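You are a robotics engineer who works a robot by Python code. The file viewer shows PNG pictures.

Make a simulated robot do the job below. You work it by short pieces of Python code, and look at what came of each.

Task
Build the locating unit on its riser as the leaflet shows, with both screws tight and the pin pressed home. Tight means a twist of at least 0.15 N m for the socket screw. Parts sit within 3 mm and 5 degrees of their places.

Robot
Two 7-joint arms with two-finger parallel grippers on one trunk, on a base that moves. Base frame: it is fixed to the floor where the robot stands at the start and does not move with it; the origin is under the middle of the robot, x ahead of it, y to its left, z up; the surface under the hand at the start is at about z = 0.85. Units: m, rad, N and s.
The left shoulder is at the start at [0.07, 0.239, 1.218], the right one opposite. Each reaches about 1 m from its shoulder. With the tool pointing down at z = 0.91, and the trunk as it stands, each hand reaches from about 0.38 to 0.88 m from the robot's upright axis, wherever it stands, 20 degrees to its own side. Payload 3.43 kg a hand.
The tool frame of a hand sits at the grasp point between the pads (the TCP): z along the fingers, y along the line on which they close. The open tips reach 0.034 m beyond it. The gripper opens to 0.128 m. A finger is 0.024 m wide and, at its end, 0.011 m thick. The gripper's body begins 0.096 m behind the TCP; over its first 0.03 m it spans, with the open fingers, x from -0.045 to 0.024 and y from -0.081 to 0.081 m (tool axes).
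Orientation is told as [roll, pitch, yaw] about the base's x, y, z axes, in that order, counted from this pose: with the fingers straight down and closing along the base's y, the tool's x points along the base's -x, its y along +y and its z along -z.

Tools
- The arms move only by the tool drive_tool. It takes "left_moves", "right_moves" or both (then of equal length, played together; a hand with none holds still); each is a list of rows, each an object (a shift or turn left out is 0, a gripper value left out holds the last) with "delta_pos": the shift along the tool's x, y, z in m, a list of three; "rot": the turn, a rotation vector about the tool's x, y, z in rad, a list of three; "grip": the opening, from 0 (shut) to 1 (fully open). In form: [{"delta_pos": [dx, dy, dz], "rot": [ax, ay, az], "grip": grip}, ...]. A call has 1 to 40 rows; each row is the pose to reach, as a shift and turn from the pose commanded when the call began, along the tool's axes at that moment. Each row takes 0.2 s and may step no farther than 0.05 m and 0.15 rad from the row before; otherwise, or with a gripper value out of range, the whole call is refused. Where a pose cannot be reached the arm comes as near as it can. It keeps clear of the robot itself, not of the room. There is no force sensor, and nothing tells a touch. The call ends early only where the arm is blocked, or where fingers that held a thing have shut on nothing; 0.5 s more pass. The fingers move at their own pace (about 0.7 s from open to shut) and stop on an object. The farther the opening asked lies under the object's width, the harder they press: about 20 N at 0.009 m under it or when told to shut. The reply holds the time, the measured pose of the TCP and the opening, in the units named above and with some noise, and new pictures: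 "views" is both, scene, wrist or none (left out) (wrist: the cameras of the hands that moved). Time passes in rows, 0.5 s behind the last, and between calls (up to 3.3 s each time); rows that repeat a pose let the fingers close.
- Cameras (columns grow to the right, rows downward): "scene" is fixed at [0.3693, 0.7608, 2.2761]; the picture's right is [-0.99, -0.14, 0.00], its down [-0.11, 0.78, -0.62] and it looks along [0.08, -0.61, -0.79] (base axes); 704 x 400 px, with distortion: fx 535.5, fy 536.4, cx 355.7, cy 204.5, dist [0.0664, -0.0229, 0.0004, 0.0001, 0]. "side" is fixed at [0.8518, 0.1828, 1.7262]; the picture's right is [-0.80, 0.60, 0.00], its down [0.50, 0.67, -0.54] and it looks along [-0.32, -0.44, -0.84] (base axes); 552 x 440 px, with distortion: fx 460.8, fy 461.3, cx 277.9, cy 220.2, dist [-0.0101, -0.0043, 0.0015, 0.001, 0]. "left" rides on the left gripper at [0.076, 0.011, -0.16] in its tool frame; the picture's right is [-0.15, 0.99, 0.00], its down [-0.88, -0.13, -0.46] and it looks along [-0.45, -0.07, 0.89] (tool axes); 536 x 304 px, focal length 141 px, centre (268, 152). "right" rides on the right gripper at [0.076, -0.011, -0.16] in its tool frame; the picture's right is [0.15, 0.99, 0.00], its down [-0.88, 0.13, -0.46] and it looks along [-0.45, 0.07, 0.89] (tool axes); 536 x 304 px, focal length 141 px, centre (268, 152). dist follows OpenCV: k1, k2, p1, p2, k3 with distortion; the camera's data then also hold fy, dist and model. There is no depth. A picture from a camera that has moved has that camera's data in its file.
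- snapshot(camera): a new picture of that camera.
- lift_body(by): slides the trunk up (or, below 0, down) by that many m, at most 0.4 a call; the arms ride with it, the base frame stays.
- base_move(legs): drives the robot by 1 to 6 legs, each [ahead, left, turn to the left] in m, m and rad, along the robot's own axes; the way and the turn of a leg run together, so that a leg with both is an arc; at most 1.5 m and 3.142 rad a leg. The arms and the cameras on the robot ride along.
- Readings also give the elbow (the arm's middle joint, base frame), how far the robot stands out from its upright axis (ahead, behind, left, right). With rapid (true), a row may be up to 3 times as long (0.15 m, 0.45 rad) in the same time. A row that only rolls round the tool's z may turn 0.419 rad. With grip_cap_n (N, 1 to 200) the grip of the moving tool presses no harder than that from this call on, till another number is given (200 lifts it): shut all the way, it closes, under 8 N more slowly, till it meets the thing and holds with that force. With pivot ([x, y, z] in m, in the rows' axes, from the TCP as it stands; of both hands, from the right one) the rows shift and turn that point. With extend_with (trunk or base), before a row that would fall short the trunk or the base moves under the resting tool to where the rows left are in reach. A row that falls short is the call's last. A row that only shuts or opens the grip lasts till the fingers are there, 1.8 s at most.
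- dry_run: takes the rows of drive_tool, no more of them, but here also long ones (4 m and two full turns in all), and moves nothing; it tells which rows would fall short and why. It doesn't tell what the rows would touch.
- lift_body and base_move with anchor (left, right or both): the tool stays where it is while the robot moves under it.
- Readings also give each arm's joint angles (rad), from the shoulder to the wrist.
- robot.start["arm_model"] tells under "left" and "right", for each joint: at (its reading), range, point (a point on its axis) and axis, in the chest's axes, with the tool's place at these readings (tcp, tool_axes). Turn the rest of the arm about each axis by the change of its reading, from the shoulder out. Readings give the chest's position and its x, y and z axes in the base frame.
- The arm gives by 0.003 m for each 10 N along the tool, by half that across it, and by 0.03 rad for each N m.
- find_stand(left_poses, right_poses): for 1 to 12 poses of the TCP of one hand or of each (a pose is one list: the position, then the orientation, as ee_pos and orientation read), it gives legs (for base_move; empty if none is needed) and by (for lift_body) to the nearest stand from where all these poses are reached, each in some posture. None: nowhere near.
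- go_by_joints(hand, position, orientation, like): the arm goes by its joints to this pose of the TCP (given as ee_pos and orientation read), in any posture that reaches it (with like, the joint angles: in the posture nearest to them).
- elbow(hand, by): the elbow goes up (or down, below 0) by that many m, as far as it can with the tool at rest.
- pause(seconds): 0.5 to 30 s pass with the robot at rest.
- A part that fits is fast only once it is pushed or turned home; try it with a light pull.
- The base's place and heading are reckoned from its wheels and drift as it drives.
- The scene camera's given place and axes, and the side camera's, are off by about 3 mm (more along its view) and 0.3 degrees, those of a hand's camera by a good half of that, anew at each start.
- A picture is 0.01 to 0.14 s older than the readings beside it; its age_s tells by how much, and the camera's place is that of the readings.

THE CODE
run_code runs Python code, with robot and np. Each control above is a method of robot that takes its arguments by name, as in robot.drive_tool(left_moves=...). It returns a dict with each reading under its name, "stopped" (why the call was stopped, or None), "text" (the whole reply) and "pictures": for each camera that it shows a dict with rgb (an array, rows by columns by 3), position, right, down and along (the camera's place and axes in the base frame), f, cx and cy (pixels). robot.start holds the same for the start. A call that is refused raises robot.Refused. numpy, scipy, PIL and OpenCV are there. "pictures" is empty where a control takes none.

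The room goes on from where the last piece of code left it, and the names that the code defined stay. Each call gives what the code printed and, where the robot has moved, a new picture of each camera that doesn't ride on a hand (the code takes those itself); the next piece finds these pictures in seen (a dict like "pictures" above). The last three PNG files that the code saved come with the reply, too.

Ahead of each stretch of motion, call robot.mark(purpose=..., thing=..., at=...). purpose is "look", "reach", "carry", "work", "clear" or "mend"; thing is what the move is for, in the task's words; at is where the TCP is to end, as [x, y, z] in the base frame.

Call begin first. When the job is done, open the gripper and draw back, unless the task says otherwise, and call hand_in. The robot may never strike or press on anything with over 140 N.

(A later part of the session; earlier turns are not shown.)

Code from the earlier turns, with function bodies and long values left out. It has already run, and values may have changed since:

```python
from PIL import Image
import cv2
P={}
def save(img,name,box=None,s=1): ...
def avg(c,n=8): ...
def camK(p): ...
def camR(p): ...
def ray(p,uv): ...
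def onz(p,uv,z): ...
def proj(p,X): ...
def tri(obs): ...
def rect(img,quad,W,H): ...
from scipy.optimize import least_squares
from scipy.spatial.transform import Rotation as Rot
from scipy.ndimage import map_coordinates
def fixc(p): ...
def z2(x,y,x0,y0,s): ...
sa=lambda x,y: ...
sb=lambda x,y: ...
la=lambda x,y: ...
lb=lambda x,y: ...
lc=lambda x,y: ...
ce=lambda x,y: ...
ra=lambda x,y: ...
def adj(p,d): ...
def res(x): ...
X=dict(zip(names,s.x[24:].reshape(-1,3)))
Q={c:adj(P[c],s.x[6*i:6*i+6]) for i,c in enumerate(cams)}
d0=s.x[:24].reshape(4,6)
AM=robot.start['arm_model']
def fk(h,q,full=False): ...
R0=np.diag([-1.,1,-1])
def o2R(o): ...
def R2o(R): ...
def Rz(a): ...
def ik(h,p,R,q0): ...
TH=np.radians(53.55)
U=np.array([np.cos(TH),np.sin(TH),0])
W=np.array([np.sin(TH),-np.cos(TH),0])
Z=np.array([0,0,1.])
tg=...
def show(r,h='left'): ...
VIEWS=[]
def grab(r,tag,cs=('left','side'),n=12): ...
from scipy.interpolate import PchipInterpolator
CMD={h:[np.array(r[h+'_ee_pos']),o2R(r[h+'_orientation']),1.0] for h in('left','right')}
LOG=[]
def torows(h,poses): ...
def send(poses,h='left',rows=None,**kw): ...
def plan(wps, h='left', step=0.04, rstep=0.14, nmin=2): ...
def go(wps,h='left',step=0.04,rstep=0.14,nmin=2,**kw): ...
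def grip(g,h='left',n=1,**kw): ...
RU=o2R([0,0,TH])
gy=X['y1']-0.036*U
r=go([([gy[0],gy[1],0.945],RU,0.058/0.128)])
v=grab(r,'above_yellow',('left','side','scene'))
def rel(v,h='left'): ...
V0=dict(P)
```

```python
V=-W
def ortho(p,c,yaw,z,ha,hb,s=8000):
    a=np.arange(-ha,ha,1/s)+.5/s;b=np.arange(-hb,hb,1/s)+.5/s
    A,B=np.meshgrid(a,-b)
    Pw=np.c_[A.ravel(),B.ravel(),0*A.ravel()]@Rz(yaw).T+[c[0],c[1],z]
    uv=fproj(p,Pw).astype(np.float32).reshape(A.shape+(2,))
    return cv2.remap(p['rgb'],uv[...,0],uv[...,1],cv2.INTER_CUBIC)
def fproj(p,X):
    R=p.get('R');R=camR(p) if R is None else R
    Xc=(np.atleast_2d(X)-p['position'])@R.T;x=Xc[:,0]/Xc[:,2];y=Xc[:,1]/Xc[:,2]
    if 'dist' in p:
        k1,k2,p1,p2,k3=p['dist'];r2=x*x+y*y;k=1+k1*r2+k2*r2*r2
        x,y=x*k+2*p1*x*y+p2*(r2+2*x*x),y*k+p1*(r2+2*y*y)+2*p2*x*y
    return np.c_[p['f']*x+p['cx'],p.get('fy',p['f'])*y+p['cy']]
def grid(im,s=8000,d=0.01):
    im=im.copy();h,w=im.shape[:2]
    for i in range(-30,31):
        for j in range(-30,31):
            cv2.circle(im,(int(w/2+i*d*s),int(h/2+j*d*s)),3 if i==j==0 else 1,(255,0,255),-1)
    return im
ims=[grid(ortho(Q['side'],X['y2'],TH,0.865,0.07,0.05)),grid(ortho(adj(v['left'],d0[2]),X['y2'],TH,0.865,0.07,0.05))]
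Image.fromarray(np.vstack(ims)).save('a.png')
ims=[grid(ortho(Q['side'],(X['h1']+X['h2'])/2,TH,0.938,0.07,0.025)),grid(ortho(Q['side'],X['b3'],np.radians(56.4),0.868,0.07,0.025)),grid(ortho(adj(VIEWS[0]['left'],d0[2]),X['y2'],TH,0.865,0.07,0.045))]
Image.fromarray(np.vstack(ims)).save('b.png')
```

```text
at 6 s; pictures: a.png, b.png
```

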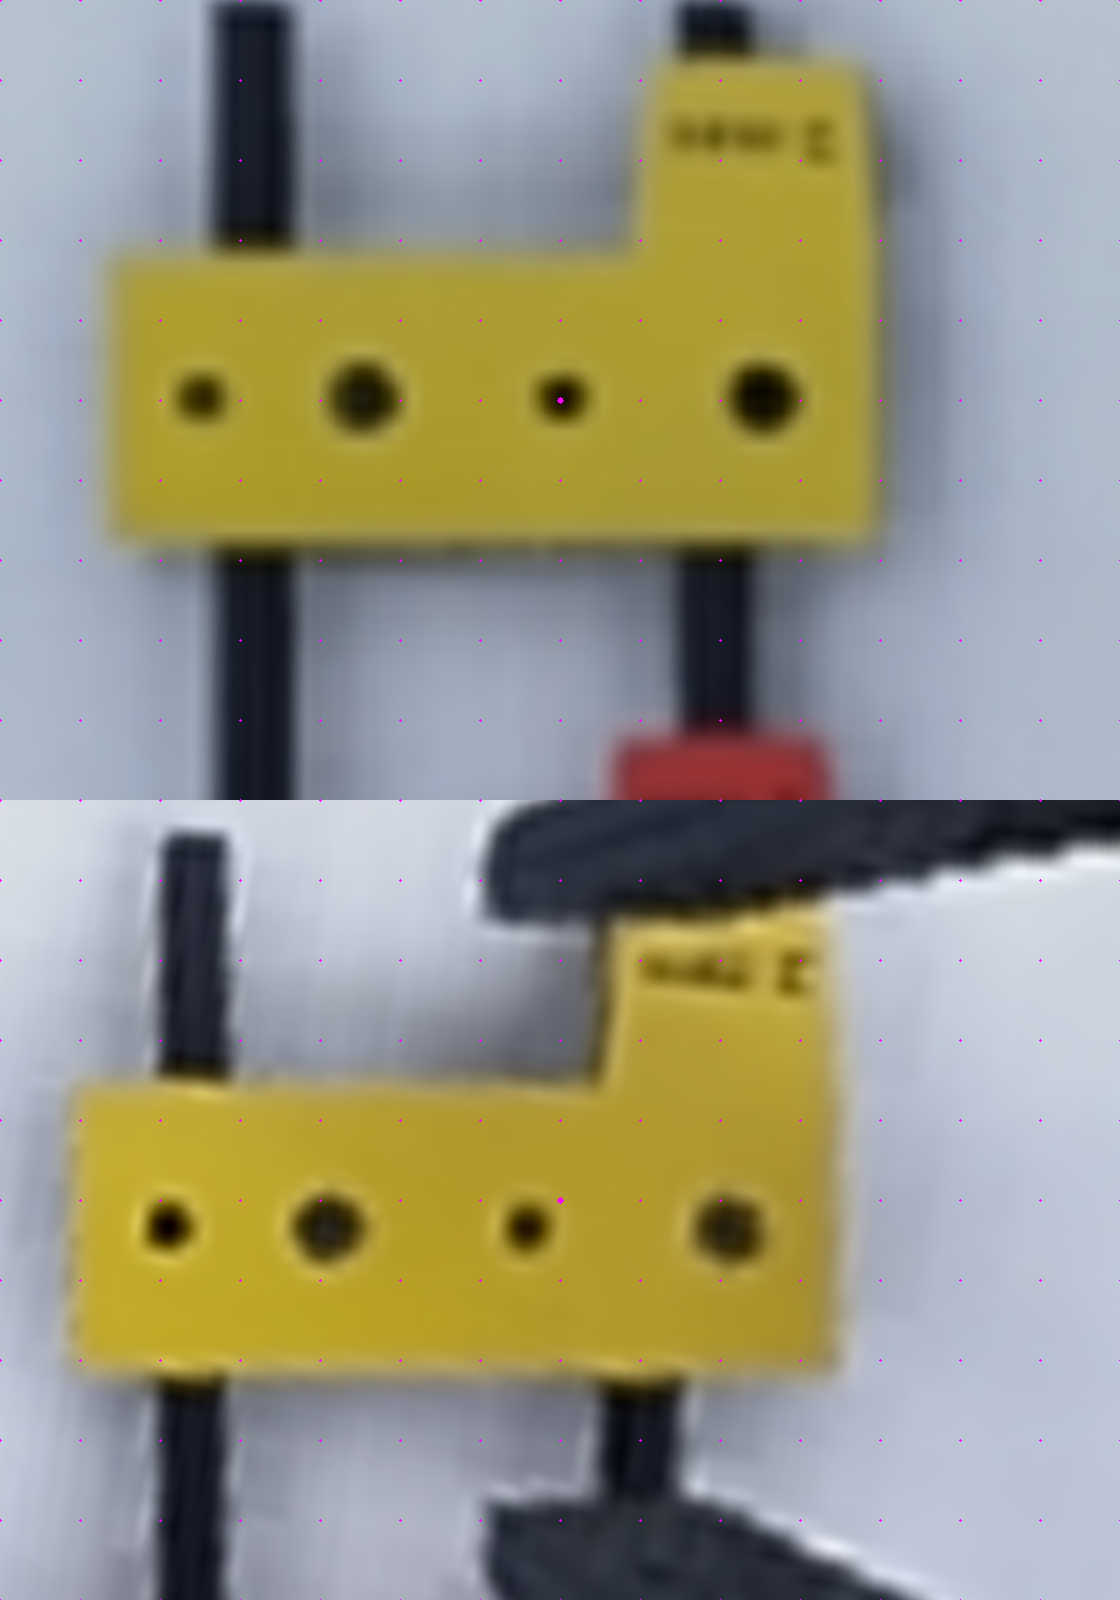

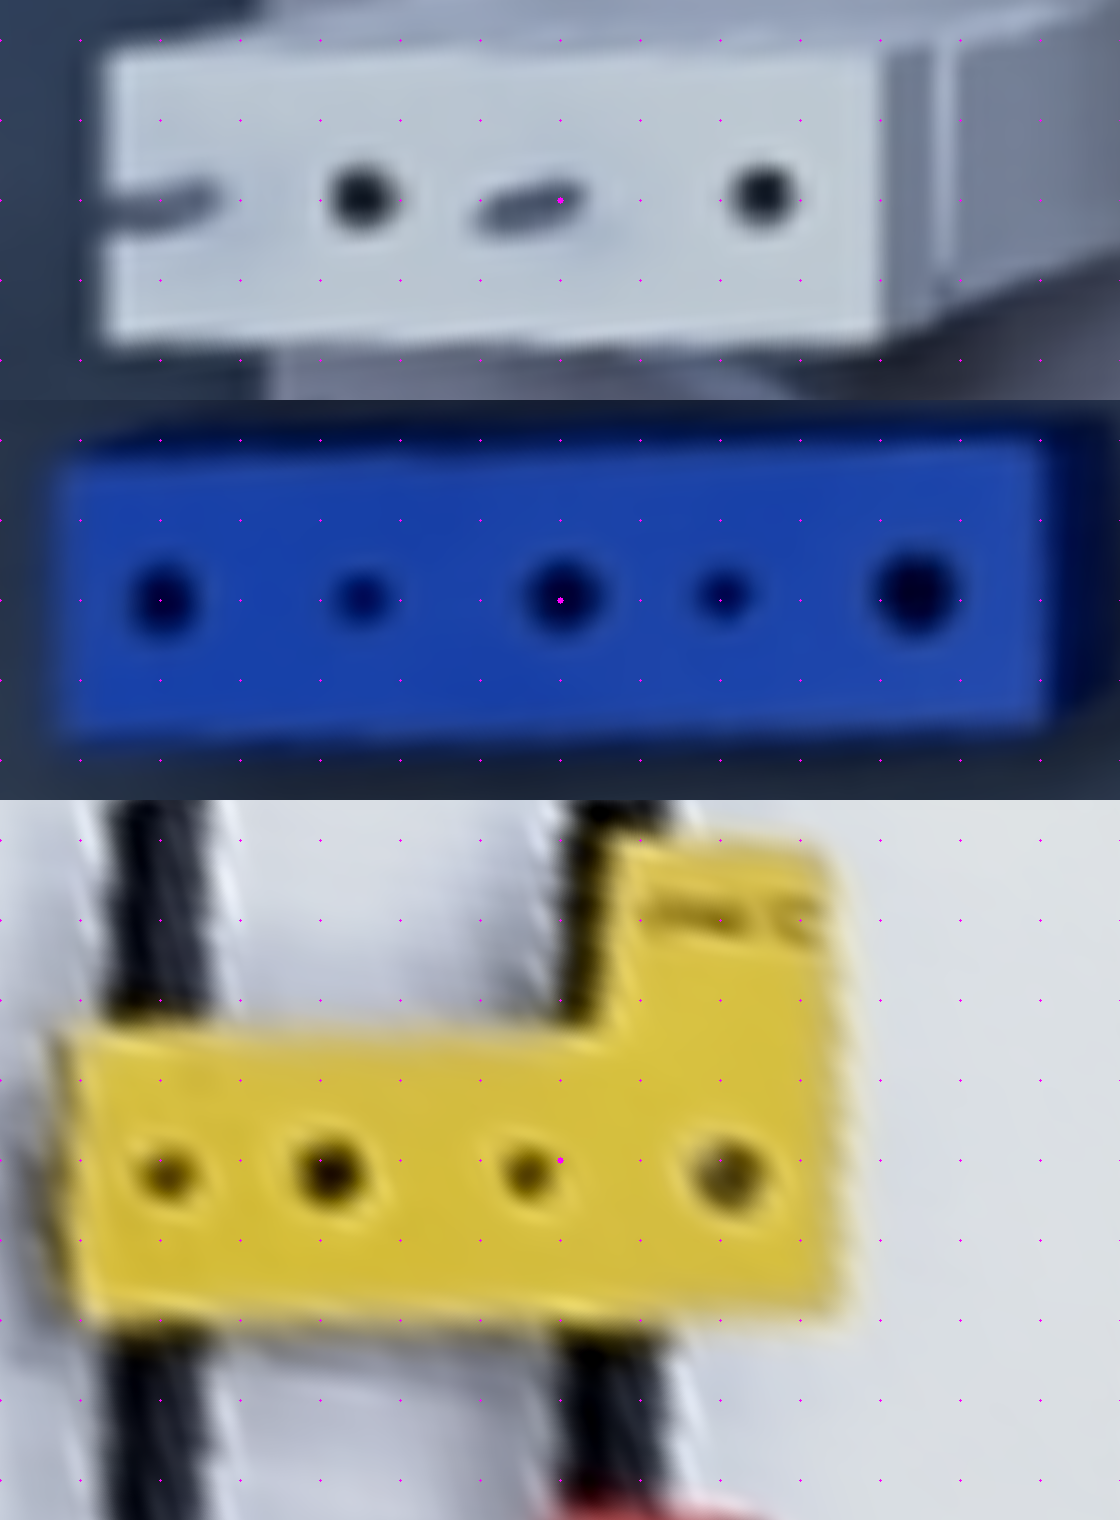

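```python
from scipy.ndimage import gaussian_filter, binary_dilation
import copy,time
# ---- parameter store
PAR={};PRI={}
def setp(n,v,sig): PAR[n]=np.array(v,float);PRI[n]=(np.array(v,float),np.ones(len(v))*np.array(sig,float))
sh=-0.004*U-0.002*V
def mk(n,c,yaw,z): setp(n,[c[0]+sh[0],c[1]+sh[1],z,yaw],[.02,.02,.01,.1])
mk('tray',(X['t1']+X['t2']+X['t3']+X['t4'])/4,TH,.852);setp('tray_d',[.099,.149,.092,.142],.01)
mk('stray',(X['sp1']+X['sp2']+X['sp3']+X['sp4'])/4,TH,.852);setp('stray_d',[.099,.039,.092,.032],.01)
mk('riser',(X['h1']+X['h2'])/2,TH,.938);setp('riser_d',[-.0565,.0395,.018],.003)
mk('rbase',(X['rb2']+X['rb3'])/2+W*.047,TH,.860);setp('rbase_d',[.08,.055,.072,.047],.01)
mk('yel',X['y2'],TH,.865);mk('grn',X['g2'],TH,.864);mk('red',onz(Q['side'],sb(568,388),.863),TH,.863);setp('shim_d',[-.0565,.0395,.018],.003)
mk('blk',X['b2'],np.radians(57)+np.pi,.868);setp('blk_d',[-.086,.039,.018,-.069],.003)
setp('he_left',np.zeros(6),[.0012,.0012,.002,.0025,.0025,.0025]);setp('he_right',np.zeros(6),[.0012,.0012,.002,.0025,.0025,.0025])
setp('c_side',np.zeros(6),[.002,.002,.004,.004,.004,.004]);setp('c_scene',np.zeros(6),[.002,.002,.004,.004,.004,.004])
PAR['c_scene']=d0[0].copy();PAR['c_side']=d0[1].copy();PAR['he_left']=d0[2].copy();PAR['he_right']=d0[3].copy()
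setp('odo',[0,0,0],[.005,.005,.01]);PAR['odo'][:2]=sh[:2]
HS=[.025,0,-.025,-.045]
def rectE(a0,a1,b): return [((a0,-b),(a1,-b)),((a1,-b),(a1,b)),((a1,b),(a0,b)),((a0,b),(a0,-b))]
def shape(n,G):
    k=n.split('@')[0]
    if k in('tray','stray','rbase'):
        a,b,c,d=G[k+'_d'];return rectE(-a,a,b),[(sx*c,sy*d,.0035) for sx in(-1,1) for sy in(-1,1)]
    if k=='riser': return rectE(*G['riser_d']),[(.025,0,.0035),(-.025,0,.0035)]
    if k=='blk': return rectE(*G['blk_d'][:3]),[(.025,0,.0042),(0,0,.003),(-.025,0,.0042),(-.045,0,.003),(G['blk_d'][3],0,.005)]
    a0,a1,b=G['shim_d'];return [],[(.025,0,.0042),(0,0,.0028),(-.025,0,.0042),(-.045,0,.0028)]
def toW(n,G,ab):
    o=G[n];ab=np.atleast_2d(ab);R=Rz(o[3]) if len(o)==4 else Rz(o[3])@Rot.from_rotvec([o[4],o[5],0]).as_matrix()
    return ab[:,:2]@R[:,:2].T+o[:3]
def cam(v,c,G=None):
    G=G or PAR;p=v[c];q=dict(p)
    if 'R0' not in p: p['R0']=camR(p)
    Rw=p['R0'].T;t=np.array(p['position'])
    d=G['he_'+c if c in('left','right') else 'c_'+c]
    t=t+Rw@d[:3];Rw=Rw@Rot.from_rotvec(d[3:]).as_matrix()
    k='n_'+v['tag']+c
    if k in G: t=t+G[k][:3];Rw=Rot.from_rotvec(G[k][3:]).as_matrix()@Rw
    if v['tag']=='start' or c in('side','scene'):
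        o=G['odo'];t=Rz(o[2])@t+[o[0],o[1],0];Rw=Rz(o[2])@Rw
    q['position']=t;q['R']=Rw.T;q['right'],q['down'],q['along']=Rw.T;return q
def gmask(v,c):
    # pixels hidden by the hand's own fingers and body
    p=v[c];m=np.zeros(p['rgb'].shape[:2],np.uint8)
    for h in (('left','right') if c in('side','scene') else (c,)):
        R=o2R(v['r'][h+'_orientation']);t=np.array(v['r'][h+'_ee_pos']);g=v['r'][h+'_grip_width']/2
        hs=[[(x,s*y,z) for x in(-.012,.012) for y,z in((g,.034),(g+.011,.034))]+[(x,s*y,z) for x in(-.014,.014) for y,z in((g,-.09),(g+.024,-.09),(g+.017,0))] for s in(-1,1)]
        hs.append([(x,y,z) for x in(-.1 if c==h else -.045,.025) for y in(-.085,.085) for z in(-.095,-.126)])
        for H in hs:
            uv=fproj(p,np.array(H)@R.T+t);cv2.fillConvexPoly(m,cv2.convexHull(np.round(np.clip(uv,-3000,3000)).astype(np.int32)),1)
    if c in('left','right'): m[215:,60:480]=1
    return binary_dilation(m,iterations=2)
def lum(p): return p['f32']@np.array([.3,.59,.11])
def blob(p,q,Xc,rad,hid=None,marg=0.004,img=None):
    uv=fproj(q,[Xc,Xc+.001*U,Xc+.001*V]);J=(uv[1:]-uv[0]).T*1000;Ji=np.linalg.inv(J);c=uv[0]
    I=lum(p) if img is None else img;H,Wd=I.shape;px=1/np.linalg.svd(J)[1][-1]
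    if not(6<c[0]<Wd-7 and 6<c[1]<H-7):return None
    for it in range(2):
        ys,xs=np.mgrid[max(0,int(c[1])-14):min(H,int(c[1])+15),max(0,int(c[0])-14):min(Wd,int(c[0])+15)]
        d=np.linalg.norm(np.c_[xs.ravel()-c[0],ys.ravel()-c[1]]@Ji.T,axis=1);k=d<rad+max(marg,1.2*px)
        xs=xs.ravel()[k];ys=ys.ravel()[k]
        if len(xs)<9 or (hid is not None and hid[ys,xs].mean()>.1):return None
        val=I[ys,xs]
        def f(x):
            D=np.c_[xs-x[0],ys-x[1]];dm=np.linalg.norm(D@Ji.T,axis=1)+1e-9;dp=(np.linalg.norm(D,axis=1)+1e-6)*(1-x[4]*rad/dm)
            return x[2]-x[3]*.5*(1-np.tanh(dp/x[5]))-val
        s=least_squares(f,[c[0],c[1],np.percentile(val,75),max(1,np.percentile(val,75)-val.min()),1,.7],bounds=([c[0]-3,c[1]-3,0,0,.6,.45],[c[0]+3,c[1]+3,300,400,1.4,2]))
        c=s.x[:2]
    con=s.x[2]-(s.fun+val).min()
    if con<12 or np.sqrt(np.mean(s.fun**2))>.14*con or np.linalg.norm(c-uv[0])>2.5:return None
    return c,s.x[4]*rad
def edge(p,uv,n,rng=2.0):
    t=np.arange(-rng-2,rng+2.01,.25);tg=np.array([-n[1],n[0]])
    prof=0
    for o in(-1,0,1):
        pp=uv+o*tg+t[:,None]*n
        prof=prof+np.stack([map_coordinates(p['f32'][...,k],[pp[:,1],pp[:,0]],order=1,mode='nearest') for k in range(3)],1)/3
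    g=np.diff(prof,axis=0);tm=(t[1:]+t[:-1])/2;m=gaussian_filter(np.linalg.norm(g,axis=1),1.5)
    i=np.argmax(m*(abs(tm)<=rng)*np.exp(-tm**2/8))
    if m[i]<3:return None
    dirc=g[max(0,i-3):i+4].sum(0);gg=np.maximum(g@dirc/np.linalg.norm(dirc),0);c=tm[i]
    for it in range(4):
        w=gg*np.exp(-(tm-c)**2/2/1.0**2);c=(w*tm).sum()/(w.sum()+1e-9)
    return c
MEAS={}
def measure(v,c,objs,edges=True):
    p=v[c];q=cam(v,c);hid=gmask(v,c);H,Wd=hid.shape;out=[]
    for n in objs:
        use='eb'
        if ':' in n: n,use=n.split(':')
        E,B=shape(n,PAR);el=[];bl=[]
        for i,(a,b) in enumerate(E if 'e' in use else []):
            uu=fproj(q,toW(n,PAR,np.array([a,b])));L=np.linalg.norm(uu[1]-uu[0])
            if L<8 or L>2000:continue
            tg=(uu[1]-uu[0])/L;nn=np.array([tg[1],-tg[0]])
            for s in np.linspace(3/L,1-3/L,int(np.clip(L/4,2,14))):
                uv=fproj(q,toW(n,PAR,np.array(a)*(1-s)+np.array(b)*s))[0]
                if not(4<uv[0]<Wd-5 and 4<uv[1]<H-5) or hid[int(uv[1]+.5),int(uv[0]+.5)]:continue
                e=edge(p,uv,nn)
                if e is not None: el.append([i,s,*nn,uv@nn+e])
        for i,(a,b,rad) in enumerate(B if 'b' in use else []):
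            cs=n in('tray','stray','rbase')
            o=blob(p,q,toW(n,PAR,np.array([a,b]))[0],rad,hid,marg=.002 if cs else .004)
            if o is not None: bl.append([i,*o[0],.3 if cs else .1,o[1]])
        out.append((n,np.array(el),np.array(bl)))
    MEAS[(v['tag'],c)]=(v,c,out)
def vres(key,G,raw=False):
    v,c,out=MEAS[key];q=cam(v,c,G);r=[]
    for n,el,bl in out:
        E,B=shape(n,G)
        if len(el):
            E=np.array(E)[el[:,0].astype(int)];ab=E[:,0]*(1-el[:,1:2])+E[:,1]*el[:,1:2]
            e=(fproj(q,toW(n,G,ab))*el[:,2:4]).sum(1)-el[:,4];r.append((n+'E',e) if raw else e/.4)
        if len(bl):
            e=fproj(q,toW(n,G,np.array(B)[bl[:,0].astype(int)]))-bl[:,1:3];r.append((n+'B',e) if raw else (e/bl[:,3:4]).ravel())
    return r if raw else (np.concatenate(r) if r else np.zeros(0))
COV={}
def solve(free=None,keys=None,it=5):
    free=free or list(PAR);keys=keys or list(MEAS)
    ix={};k=0
    for n in free: ix[n]=k;k+=len(PAR[n])
    def dep(key):
        v,c,out=MEAS[key];d={'he_'+c,'c_'+c,'n_'+v['tag']+c,'odo','shim_d'}
        for n,_,_ in out: d|={n,n.split('@')[0]+'_d'}
        return [n for n in free if n in d]
    for _ in range(it):
        A=np.zeros((k,k));b=np.zeros(k)
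        for key in keys:
            r0=vres(key,PAR);J=np.zeros((len(r0),k))
            for n in dep(key):
                for j in range(len(PAR[n])):
                    PAR[n][j]+=1e-6;J[:,ix[n]+j]=(vres(key,PAR)-r0)/1e-6;PAR[n][j]-=1e-6
            w=1/(1+(r0/1.5)**2);A+=J.T@(J*w[:,None]);b-=J.T@(w*r0)
        for n in free:
            m,s=PRI[n];i=np.arange(len(m))+ix[n];A[i,i]+=1/s**2;b[i]-=(PAR[n]-m)/s**2
        dx=np.linalg.solve(A,b)
        for n in free: PAR[n]+=dx[ix[n]:ix[n]+len(PAR[n])]
    sd=np.sqrt(np.diag(np.linalg.inv(A)))
    for n in free: COV[n]=sd[ix[n]:ix[n]+len(PAR[n])]
def uvz(p): p=np.array(p);return np.round(np.array([p[:3]@U,p[:3]@V,p[2]])*1e3,2)
def report(ns=None,keys=None):
    for n in ns or PAR:
        if n.endswith('_d') or n[:2] in('he','c_','n_','od'): print(n,np.round(PAR[n]*1e3,2),'+-',np.round(COV.get(n,0)*1e3,2))
        else: print(n,uvz(PAR[n]),'yaw',round(np.degrees(PAR[n][3]-TH),2),np.round(PAR[n][4:],3),'+-',np.round(COV.get(n,0)*1e3,2))
    for key in (MEAS if keys is None else keys): print(key,[(n,len(e),round(float(np.median(abs(e))*1.48),2)) for n,e in vres(key,PAR,True)])
NSIG=[.0004]*3+[.001]*3
ALL=['tray','stray','rbase','riser','yel','grn','red','blk']
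JOBS=[(V0,'side',ALL),(V0,'left',ALL[:-1]),(V0,'right',['stray','rbase','riser']),(VIEWS[0],'left',ALL),(VIEWS[0],'right',['stray','rbase','riser','tray']),(VIEWS[0],'scene',['tray','yel','grn','red']),(VIEWS[1],'scene',['stray','rbase','blk']),(VIEWS[1],'left',['tray','yel','grn','red','blk'])]
for vv,c,o in JOBS:
    if c in('left','right'): setp('n_'+vv['tag']+c,np.zeros(6),NSIG)
t0=time.time()
for it in range(2):
    for j in JOBS: measure(*j)
    solve(it=4)
report();print(time.time()-t0)
```

```text
tray [ 407.73 -650.65  850.9 ] yaw -0.33 [] +- [0.6  0.67 1.23 1.58]
tray_d [100.46 150.52  92.33 142.31] +- [0.13 0.19 0.24 0.29]
stray [-102.02 -557.58  852.47] yaw -0.35 [] +- [0.64 0.58 1.31 2.  ]
stray_d [100.56  40.53  92.05  32.07] +- [0.2  0.11 0.28 0.24]
riser [ 147.83 -719.43  937.69] yaw -0.38 [] +- [0.58 0.6  1.21 3.88]
riser_d [-57.57  39.8   18.65] +- [0.36 0.43 0.16]
rbase [ 136.72 -718.99  859.08] yaw -0.36 [] +- [0.6  0.62 1.26 2.46]
rbase_d [80.24 55.35 71.92 46.66] +- [0.18 0.14 0.3  0.29]
yel [ 413.98 -570.95  864.58] yaw -0.37 [] +- [0.56 0.61 1.21 2.46]
grn [ 415.58 -731.85  863.49] yaw -0.24 [] +- [0.62 0.72 1.22 2.75]
red [ 408.52 -655.74  862.69] yaw -0.4 [] +- [0.58 0.66 1.22 2.95]
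shim_d [-56.5  39.5  18. ] +- [3. 3. 3.]
blk [ 151.5  -826.2   867.38] yaw 183.34 [] +- [0.67 0.7  1.26 2.77]
blk_d [-85.42  38.78  17.99 -68.93] +- [0.24 0.44 0.14 0.19]
he_left [ 1.54 -0.05  0.47  1.31 -0.08  2.75] +- [0.51 0.66 1.06 1.03 1.03 1.28]
he_right [ 0.67  0.93  0.34  1.3  -0.82 -0.42] +- [0.84 0.94 1.2  1.61 1.23 1.39]
c_side [-0.07 -0.55  3.18 -3.29  5.27 -0.98] +- [1.21 1.2  1.16 1.12 1.29 1.46]
c_scene [-1.34  0.09 -0.92  2.87 -0.84 -5.59] +- [1.63 1.71 1.63 1.02 1.07 1.4 ]
odo [ 0.07 -0.96 -7.42] +- [0.73 0.88 1.07]
n_startleft [-0.08  0.19 -0.3   1.    0.06  0.31] +- [0.38 0.38 0.33 0.8  0.84 0.88]
n_startright [ 0.05 -0.18  0.05 -0.38 -0.14 -0.56] +- [0.38 0.38 0.38 0.91 0.9  0.89]
n_standleft [-0.01 -0.27  0.06 -1.14  0.16 -0.77] +- [0.37 0.38 0.34 0.84 0.83 0.74]
n_standright [ 0.19  0.2  -0.01  0.35  0.14  0.56] +- [0.38 0.38 0.39 0.89 0.86 0.88]
n_above_yellowleft [-0.18  0.08  0.23 -0.41  0.57  0.06] +- [0.39 0.39 0.32 0.88 0.9  0.76]
('start', 'side') [('trayE', 56, 0.2), ('trayB', 3, 0.07), ('strayE', 43, 0.28), ('strayB', 3, 0.23), ('rbaseE', 49, 0.09), ('rbaseB', 4, 0.07), ('riserE', 28, 0.22), ('riserB', 2, 0.05), ('yelB', 4, 0.05), ('grnB', 4, 0.05), ('redB', 4, 0.06), ('blkE', 32, 0.19), ('blkB', 5, 0.07)]
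('start', 'left') [('trayE', 33, 0.17), ('trayB', 2, 0.16), ('strayE', 41, 0.12), ('strayB', 4, 0.13), ('rbaseE', 27, 0.25), ('rbaseB', 2, 0.18), ('riserE', 21, 0.11), ('riserB', 2, 0.02), ('yelB', 4, 0.08), ('grnB', 2, 0.07), ('redB', 2, 0.67)]
('start', 'right') [('strayE', 41, 0.23), ('strayB', 1, 0.17), ('rbaseE', 27, 0.35), ('rbaseB', 1, 1.69), ('riserE', 9, 0.38), ('riserB', 2, 0.16)]
('stand', 'left') [('trayE', 56, 0.12), ('strayE', 42, 0.17), ('strayB', 3, 0.05), ('rbaseE', 31, 0.12), ('rbaseB', 3, 0.15), ('riserE', 9, 0.28), ('riserB', 1, 0.04), ('yelB', 4, 0.08), ('grnB', 4, 0.05), ('redB', 3, 0.06), ('blkE', 11, 0.19), ('blkB', 2, 0.06)]
('stand', 'right') [('strayE', 30, 0.31), ('rbaseE', 16, 0.35), ('riserE', 12, 0.38), ('trayE', 47, 0.32)]
('stand', 'scene') [('trayE', 56, 0.08), ('trayB', 2, 0.33), ('yelB', 4, 0.09), ('grnB', 2, 0.06), ('redB', 3, 0.05)]
('above_yellow', 'scene') [('strayE', 34, 0.13), ('strayB', 1, 0.12), ('rbaseE', 34, 0.2), ('blkE', 20, 0.17), ('blkB', 5, 0.08)]
('above_yellow', 'left') [('trayE', 44, 0.1), ('trayB', 2, 0.12), ('yelB', 4, 0.06), ('grnB', 4, 0.13), ('redB', 3, 0.07), ('blkE', 12, 0.28), ('blkB', 1, 0.43)]
5.115582704544067
at 6 s; pictures: none, as the robot has not moved
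```

```python
def mount(h):
    s=1 if h=='left' else -1;a=np.radians(8.5)*s;b=np.radians(27)
    rt=np.array([-np.sin(a),np.cos(a),0]);al=np.array([-np.sin(b)*np.cos(a),-np.sin(b)*np.sin(a),np.cos(b)])
    return np.array([.076,.0112*s,-.16]),np.c_[rt,np.cross(al,rt),al]
def tcp(v,h='left',corr=True):
    t,Rm=mount(h);p=v[h];Rw=camR(p).T;pos=np.array(p['position']);k='n_'+v.get('tag','')+h
    if corr and k in PAR: pos=pos+PAR[k][:3];Rw=Rot.from_rotvec(PAR[k][3:]).as_matrix()@Rw
    R=Rw@Rm.T;return pos-R@t,R
def overlay(q,box,s,lines=(),pts=(),gain=1.0,name=None):
    im=np.array(Image.fromarray(np.clip(255*(q['f32']/255)**(1/gain),0,255).astype(np.uint8)).crop(box).resize(((box[2]-box[0])*s,(box[3]-box[1])*s),Image.BICUBIC))
    f=lambda Xw:np.round(((fproj(q,np.array(Xw))+.5-box[:2])*s-.5)*16).astype(np.int32)
    for L in lines: cv2.polylines(im,[f(L)],False,(255,0,255),1,cv2.LINE_AA,4)
    for p in pts: cv2.circle(im,tuple(int(x) for x in f(p)[0]),32,(255,60,0),-1,cv2.LINE_AA,4)
    if name: Image.fromarray(im).save(name)
    return im
def fingers(v,h='left'):
    t,R=tcp(v,h);g=v['r'][h+'_grip_width']/2
    return [np.array([(.012,s*g,0),(.012,s*g,.034),(.012,s*(g+.011),.034),(-.012,s*(g+.011),.034),(-.012,s*g,.034),(.012,s*g,.034),(-.012,s*g,.034),(-.012,s*g,0)])@R.T+t for s in(-1,1)]
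for vv in [V0]+VIEWS:
    t,R=tcp(vv,corr=False);print(t,R2o(R),vv['r']['left_ee_pos'],vv['r']['left_orientation'])
print(CMD['left'][0],R2o(CMD['left'][1]))
overlay(cam(v,'left'),(205,115,335,195),10,fingers(v),gain=1.8,name='a.png')
overlay(cam(v,'side'),(235,320,320,400),12,fingers(v),gain=1.8,name='b.png')
overlay(cam(V0,'side'),(310,170,450,340),7,fingers(V0),gain=1.8,name='c.png');
```

```text
[0.586  0.0261 1.1598] [-0.0007  0.0004  0.002 ] [0.586, 0.0269, 1.1595] [0.002, 0.0, 0.0]
[ 0.5344 -0.3669  1.1591] [ 0.0008  0.0006 -0.6392] [0.5351, -0.3664, 1.1595] [0.003, 0.004, -0.643]
[ 0.6971 -0.0092  0.9448] [0.0013 0.0009 0.9384] [0.6968, -0.01, 0.9443] [0.0, 0.003, 0.937]
[ 0.6987 -0.0104  0.945 ] [0.     0.     0.9346]
at 6 s; pictures: a.png, b.png, c.png
```

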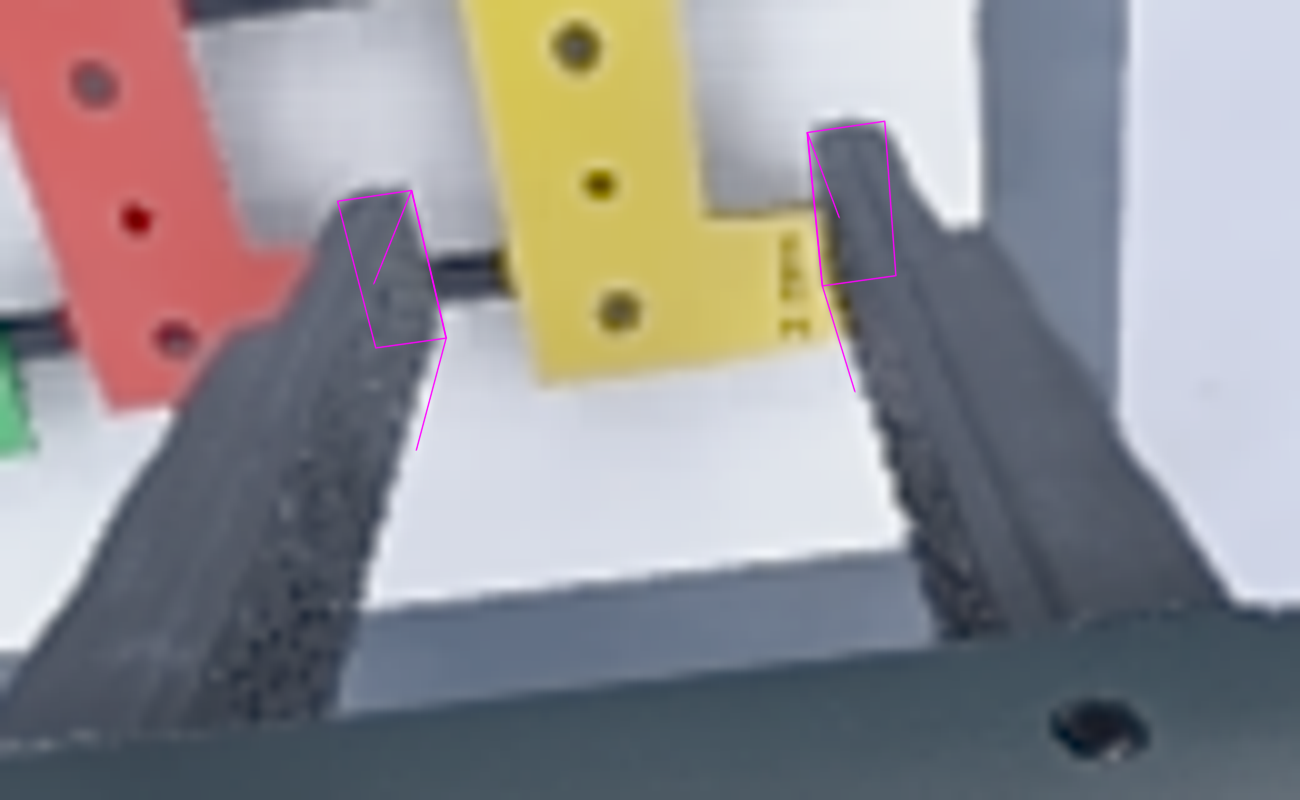

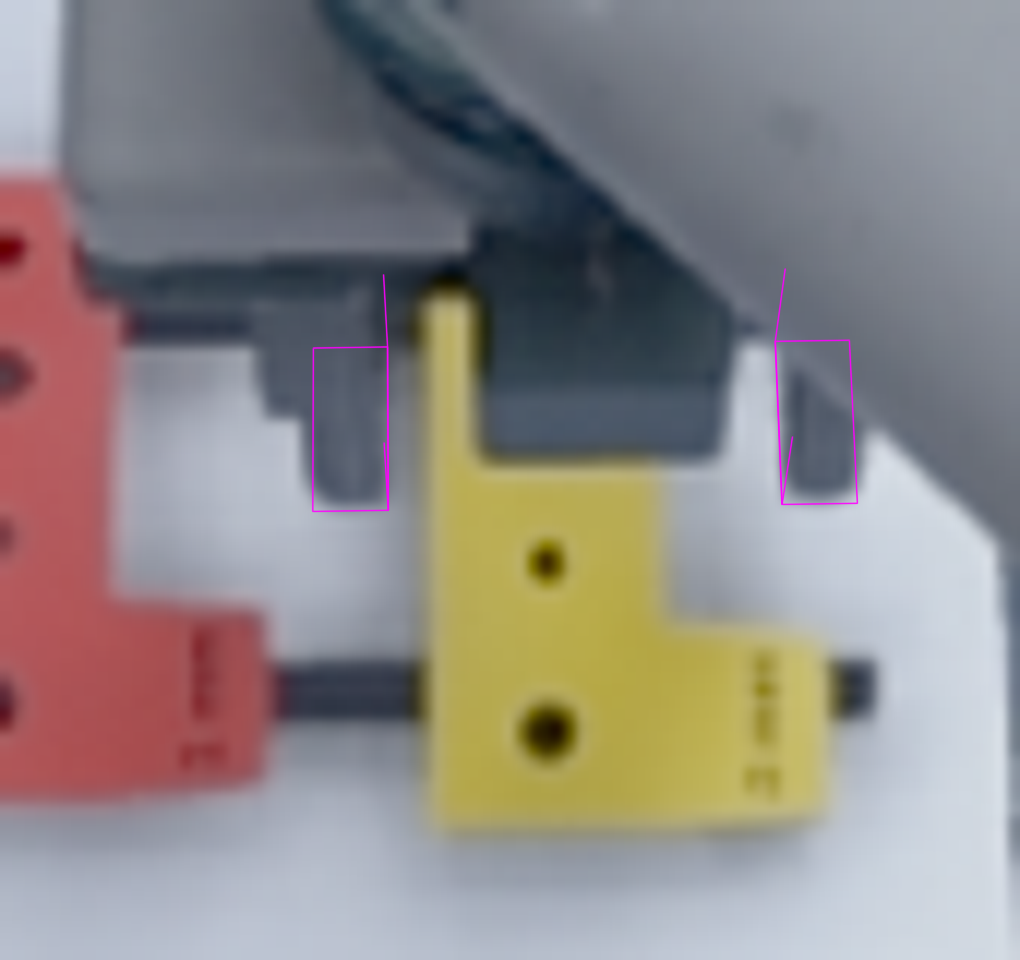

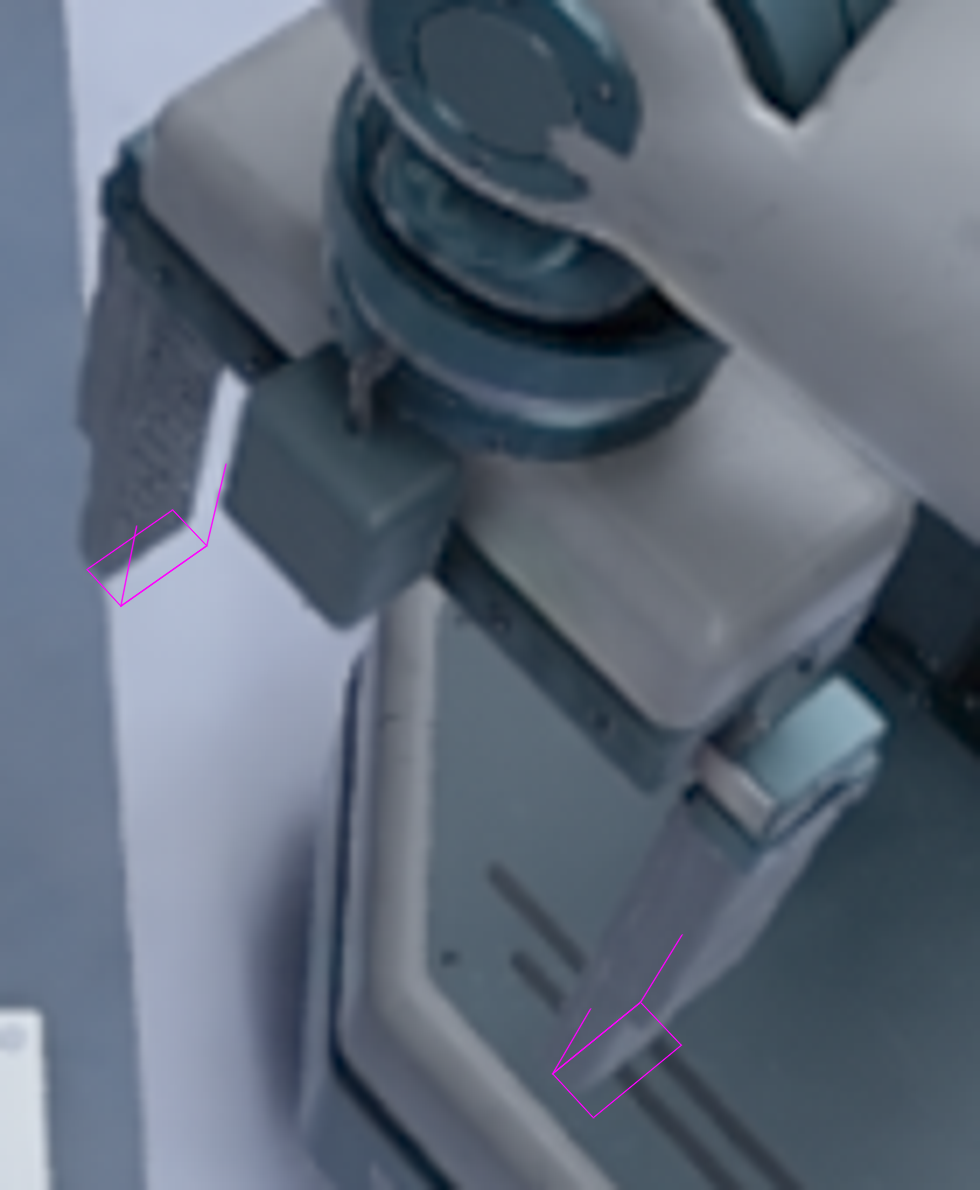

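```python
def sync(v,h='left'):
    t,R=tcp(v,h);print('sync',uvz(t-CMD[h][0]),np.round(Rot.from_matrix(R@CMD[h][1].T).as_rotvec()*1e3,1));CMD[h][0]=t;CMD[h][1]=R
sync(v)
g=toW('yel',PAR,[-.014,0])[0];g[2]=0.8922
RY=o2R([0,0,PAR['yel'][3]])
robot.mark(purpose='reach',thing='yellow shim',at=g.tolist())
ps=plan([(g+Z*.015,RY,None),(g,RY,None)],step=.02)
ps+=[(g,RY,ps[-1][2]),(g,RY,.026/.128)]
r=send(ps)
v=grab(r,'grip_yellow',('left','side'))
t,R=tcp(v);print(uvz(t-g),R2o(R)-R2o(RY))
overlay(cam(v,'left'),(205,95,335,195),9,fingers(v),[toW('yel',PAR,[a,0]) for a in HS],gain=1.5,name='a.png')
overlay(cam(v,'side'),(235,320,320,400),10,fingers(v),gain=1.5,name='b.png');
```

```text
sync [-0.16  2.18 -0.01] [-0.4  2.1  3.9]
t 7.9 stop None pos [0.6965, -0.0184, 0.8918] err(u,w,z)mm [-1.   0.3 -0.4] rot mrad [-1.  -3.  -0.2] grip 0.0356 q7 -0.733
[-2.03  0.27 -1.2 ] [-0.0031 -0.0047  0.0012]
at 8 s; pictures: scene, side, a.png, b.png
```

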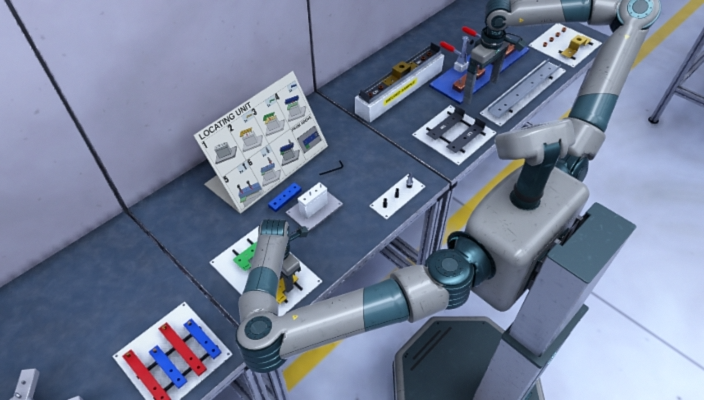

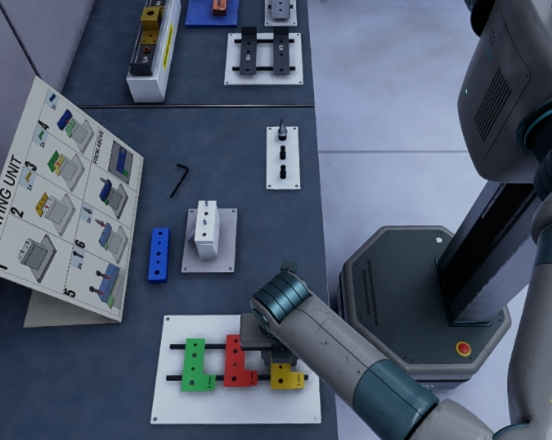

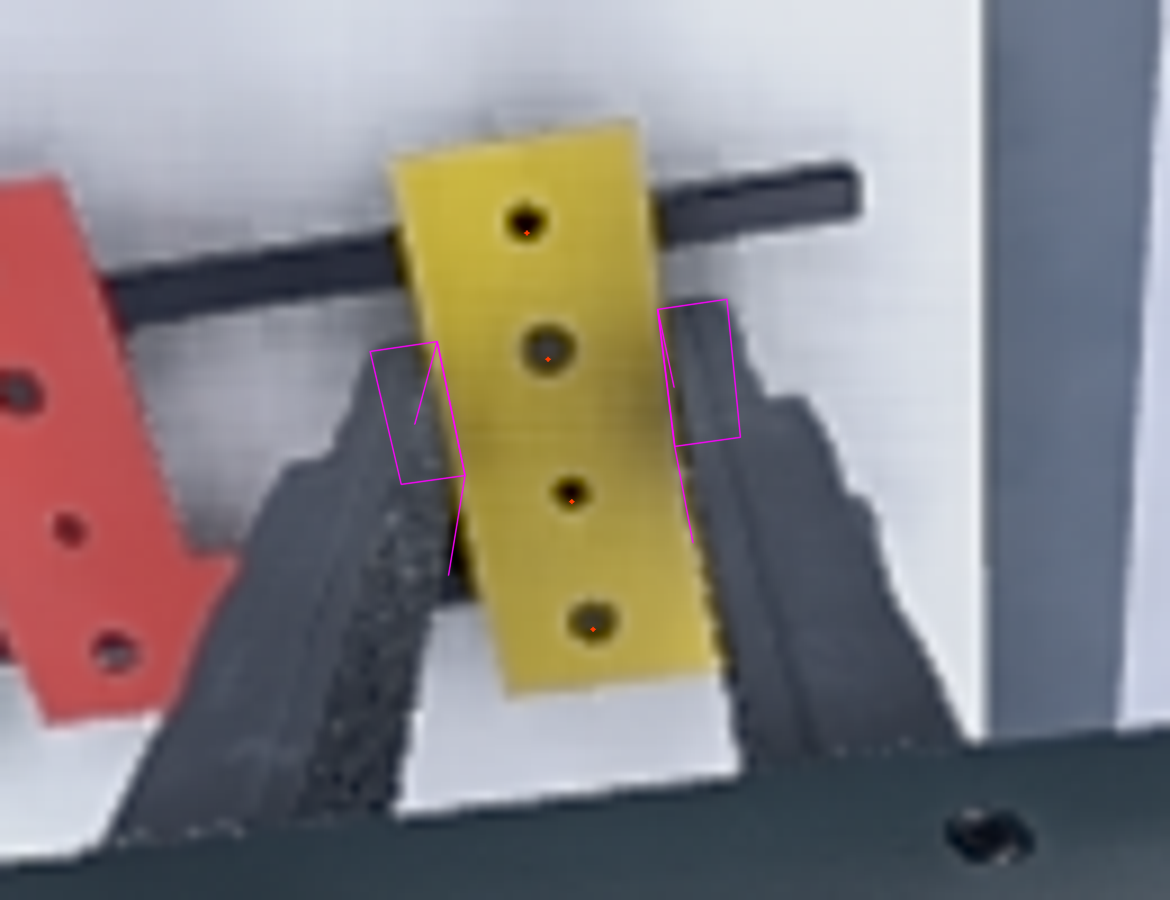

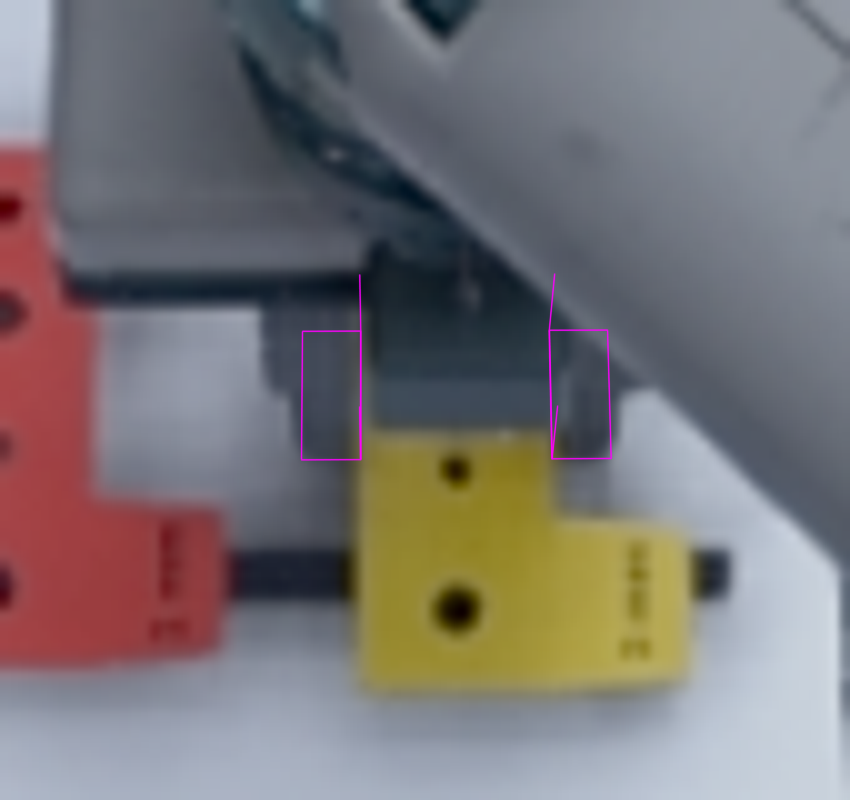

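```python
NSIG=[.0006]*3+[.0018]*3
def regview(v,objs,c='left',sig=NSIG):
    k='n_'+v['tag']+c;t,Rm=mount(c);p=v[c]
    R=o2R(v['r'][c+'_orientation']);pos=np.array(v['r'][c+'_ee_pos'])+R@t
    m=.5*np.r_[pos-p['position'],Rot.from_matrix(R@Rm@camR(p)).as_rotvec()]
    old=PAR.get(k);setp(k,m,sig)
    if old is not None: PAR[k]=old
    for i in range(2):
        measure(v,c,objs);solve([k]+[o.split(':')[0] for o in objs if '@' in o],[(v['tag'],c)],it=3)
for vv,c,o in JOBS:
    if c in('left','right'): regview(vv,o,c)
setp('yel@g',PAR['yel'],[.003,.003,.001,.03])
regview(v,['tray','grn','red','yel@g'])
solve();report(keys=[('grip_yellow','left')])
t,R=tcp(v);print(uvz(t-g),R2o(R)-R2o(RY))
print('in hand',R.T@(PAR['yel@g'][:3]-t),PAR['yel@g'][3]-R2o(R)[2])
t1,R1=tcp(VIEWS[1]);print(uvz(t1-LOG[0][1][0]),R2o(R1))
```

```text
tray [ 407.26 -651.18  850.95] yaw -0.33 [] +- [0.66 0.76 0.9  1.66]
tray_d [100.36 150.42  92.32 142.38] +- [0.12 0.18 0.22 0.28]
stray [-102.04 -557.98  852.91] yaw -0.36 [] +- [0.73 0.65 1.03 2.1 ]
stray_d [100.47  40.49  91.97  32.01] +- [0.2  0.11 0.29 0.24]
riser [ 147.48 -719.84  937.82] yaw -0.4 [] +- [0.65 0.68 0.91 3.94]
riser_d [-57.53  39.79  18.63] +- [0.36 0.42 0.16]
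rbase [ 136.38 -719.38  859.29] yaw -0.37 [] +- [0.68 0.69 0.96 2.53]
rbase_d [80.2  55.32 71.88 46.63] +- [0.18 0.14 0.3  0.29]
yel [ 413.5  -571.5   864.62] yaw -0.39 [] +- [0.64 0.7  0.88 2.54]
grn [ 415.06 -732.31  863.52] yaw -0.24 [] +- [0.66 0.81 0.88 2.49]
red [ 408.03 -656.22  862.75] yaw -0.33 [] +- [0.64 0.74 0.88 2.89]
shim_d [-56.5  39.5  18. ] +- [3. 3. 3.]
blk [ 151.12 -826.54  867.58] yaw 183.32 [] +- [0.74 0.78 0.95 2.84]
blk_d [-85.37  38.76  18.   -68.9 ] +- [0.24 0.44 0.14 0.19]
he_left [ 1.14 -0.04  0.52  0.39 -0.47  1.41] +- [0.58 0.63 0.82 1.18 1.21 1.42]
he_right [ 0.58  0.65  1.57  1.   -0.87 -0.1 ] +- [0.87 0.95 1.12 1.73 1.52 1.58]
c_side [-0.27 -0.5   3.64 -3.04  5.24 -0.96] +- [1.25 1.17 1.06 1.16 1.36 1.57]
c_scene [-1.41  0.19  0.02  3.09 -0.86 -5.78] +- [1.65 1.71 1.61 1.03 1.11 1.52]
odo [ 0.22 -1.1  -7.68] +- [0.92 1.16 1.49]
n_startleft [-0.14  0.32 -0.49  1.72  0.52 -0.5 ] +- [0.55 0.56 0.46 1.25 1.29 1.39]
n_startright [ 0.27 -0.86  1.3   0.9   0.86 -0.74] +- [0.57 0.57 0.56 1.53 1.52 1.45]
n_standleft [ 0.62 -0.22  0.08 -0.24  0.5  -2.19] +- [0.54 0.54 0.44 1.26 1.25 1.05]
n_standright [1.38 0.64 0.45 0.65 0.78 0.89] +- [0.56 0.56 0.57 1.44 1.38 1.41]
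n_above_yellowleft [-0.31 -0.07  0.1  -1.45  1.8  -1.14] +- [0.45 0.45 0.38 1.27 1.3  1.07]
yel@g [ 413.27 -571.36  865.03] yaw -0.35 [] +- [0.64 0.71 0.8  3.28]
n_grip_yellowleft [ 0.54  0.64  0.79 -1.14  1.11 -1.26] +- [0.45 0.45 0.39 1.38 1.33 1.16]
('grip_yellow', 'left') [('trayE', 36, 0.1), ('trayB', 1, 0.47), ('grnB', 4, 0.04), ('redB', 3, 0.12), ('yel@gB', 4, 0.05)]
[-1.46  0.16 -0.53] [-0.0029 -0.0032 -0.0001]
in hand [-0.0147 -0.0005  0.0267] 0.00047314347197158213
[-0.46 -0.02 -0.25] [0.0019 0.0032 0.9373]
at 8 s; pictures: none, as the robot has not moved
```

```python
RR=o2R([0,0,PAR['rbase'][3]])
pl=toW('riser',PAR,[-.0147,0])[0]
robot.mark(purpose='carry',thing='yellow shim',at=[float(pl[0]),float(pl[1]),0.9735])
p0=CMD['left'][0]
a=pl+.085*U+.004*V;a[2]=0.998
mid=p0*.75+a*.25;mid[2]=.975
r=go([(p0+Z*.025,None,None),(mid,None,None),(a,RR,None)],step=.035)
v=grab(r,'yel_in',('left','side'))
regview(v,['tray','rbase','riser','blk','grn','red','stray'])
solve();report(['riser','rbase','blk','he_left','n_yel_inleft'],keys=[('yel_in','left')])
t,R=tcp(v);print(uvz(t-a),R2o(R)-R2o(RR))
save(v['left']['rgb'],'b.png',None,2.5)
def dow(): return [np.array([toW('riser',PAR,[a,0])[0],toW('riser',PAR,[a,0])[0]+Z*.016]) for a in (0,-.045)]
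overlay(cam(v,'left'),(205,40,325,185),8,dow(),[toW('riser',PAR,[a,0]) for a in HS],gain=1,name='a.png');
```

```text
t 11.1 stop None pos [0.7052, -0.2519, 0.9995] err(u,w,z)mm [-1.4  1.2  1.5] rot mrad [ 0.6 -4.2 -0.2] grip 0.0356 q7 -0.616
riser [ 147.79 -719.96  937.85] yaw -0.38 [] +- [0.57 0.6  0.88 2.73]
rbase [ 136.58 -719.71  858.96] yaw -0.33 [] +- [0.61 0.63 0.92 2.09]
blk [ 151.33 -826.79  867.47] yaw 183.29 [] +- [0.66 0.69 0.92 2.27]
he_left [ 1.27  0.15  0.69  0.67 -0.17  1.36] +- [0.53 0.6  0.81 1.11 1.12 1.34]
n_yel_inleft [ 0.51  0.34  0.75 -0.04  2.75 -0.09] +- [0.45 0.43 0.37 1.22 1.28 1.12]
('yel_in', 'left') [('trayE', 12, 0.29), ('trayB', 1, 0.08), ('rbaseE', 50, 0.14), ('rbaseB', 1, 0.34), ('riserE', 37, 0.2), ('riserB', 2, 0.06), ('blkE', 35, 0.32), ('blkB', 5, 0.12)]
[-1.99 -0.11  0.33] [-0.003  -0.0032 -0.0002]
at 11 s; pictures: scene, side, b.png, a.png
```

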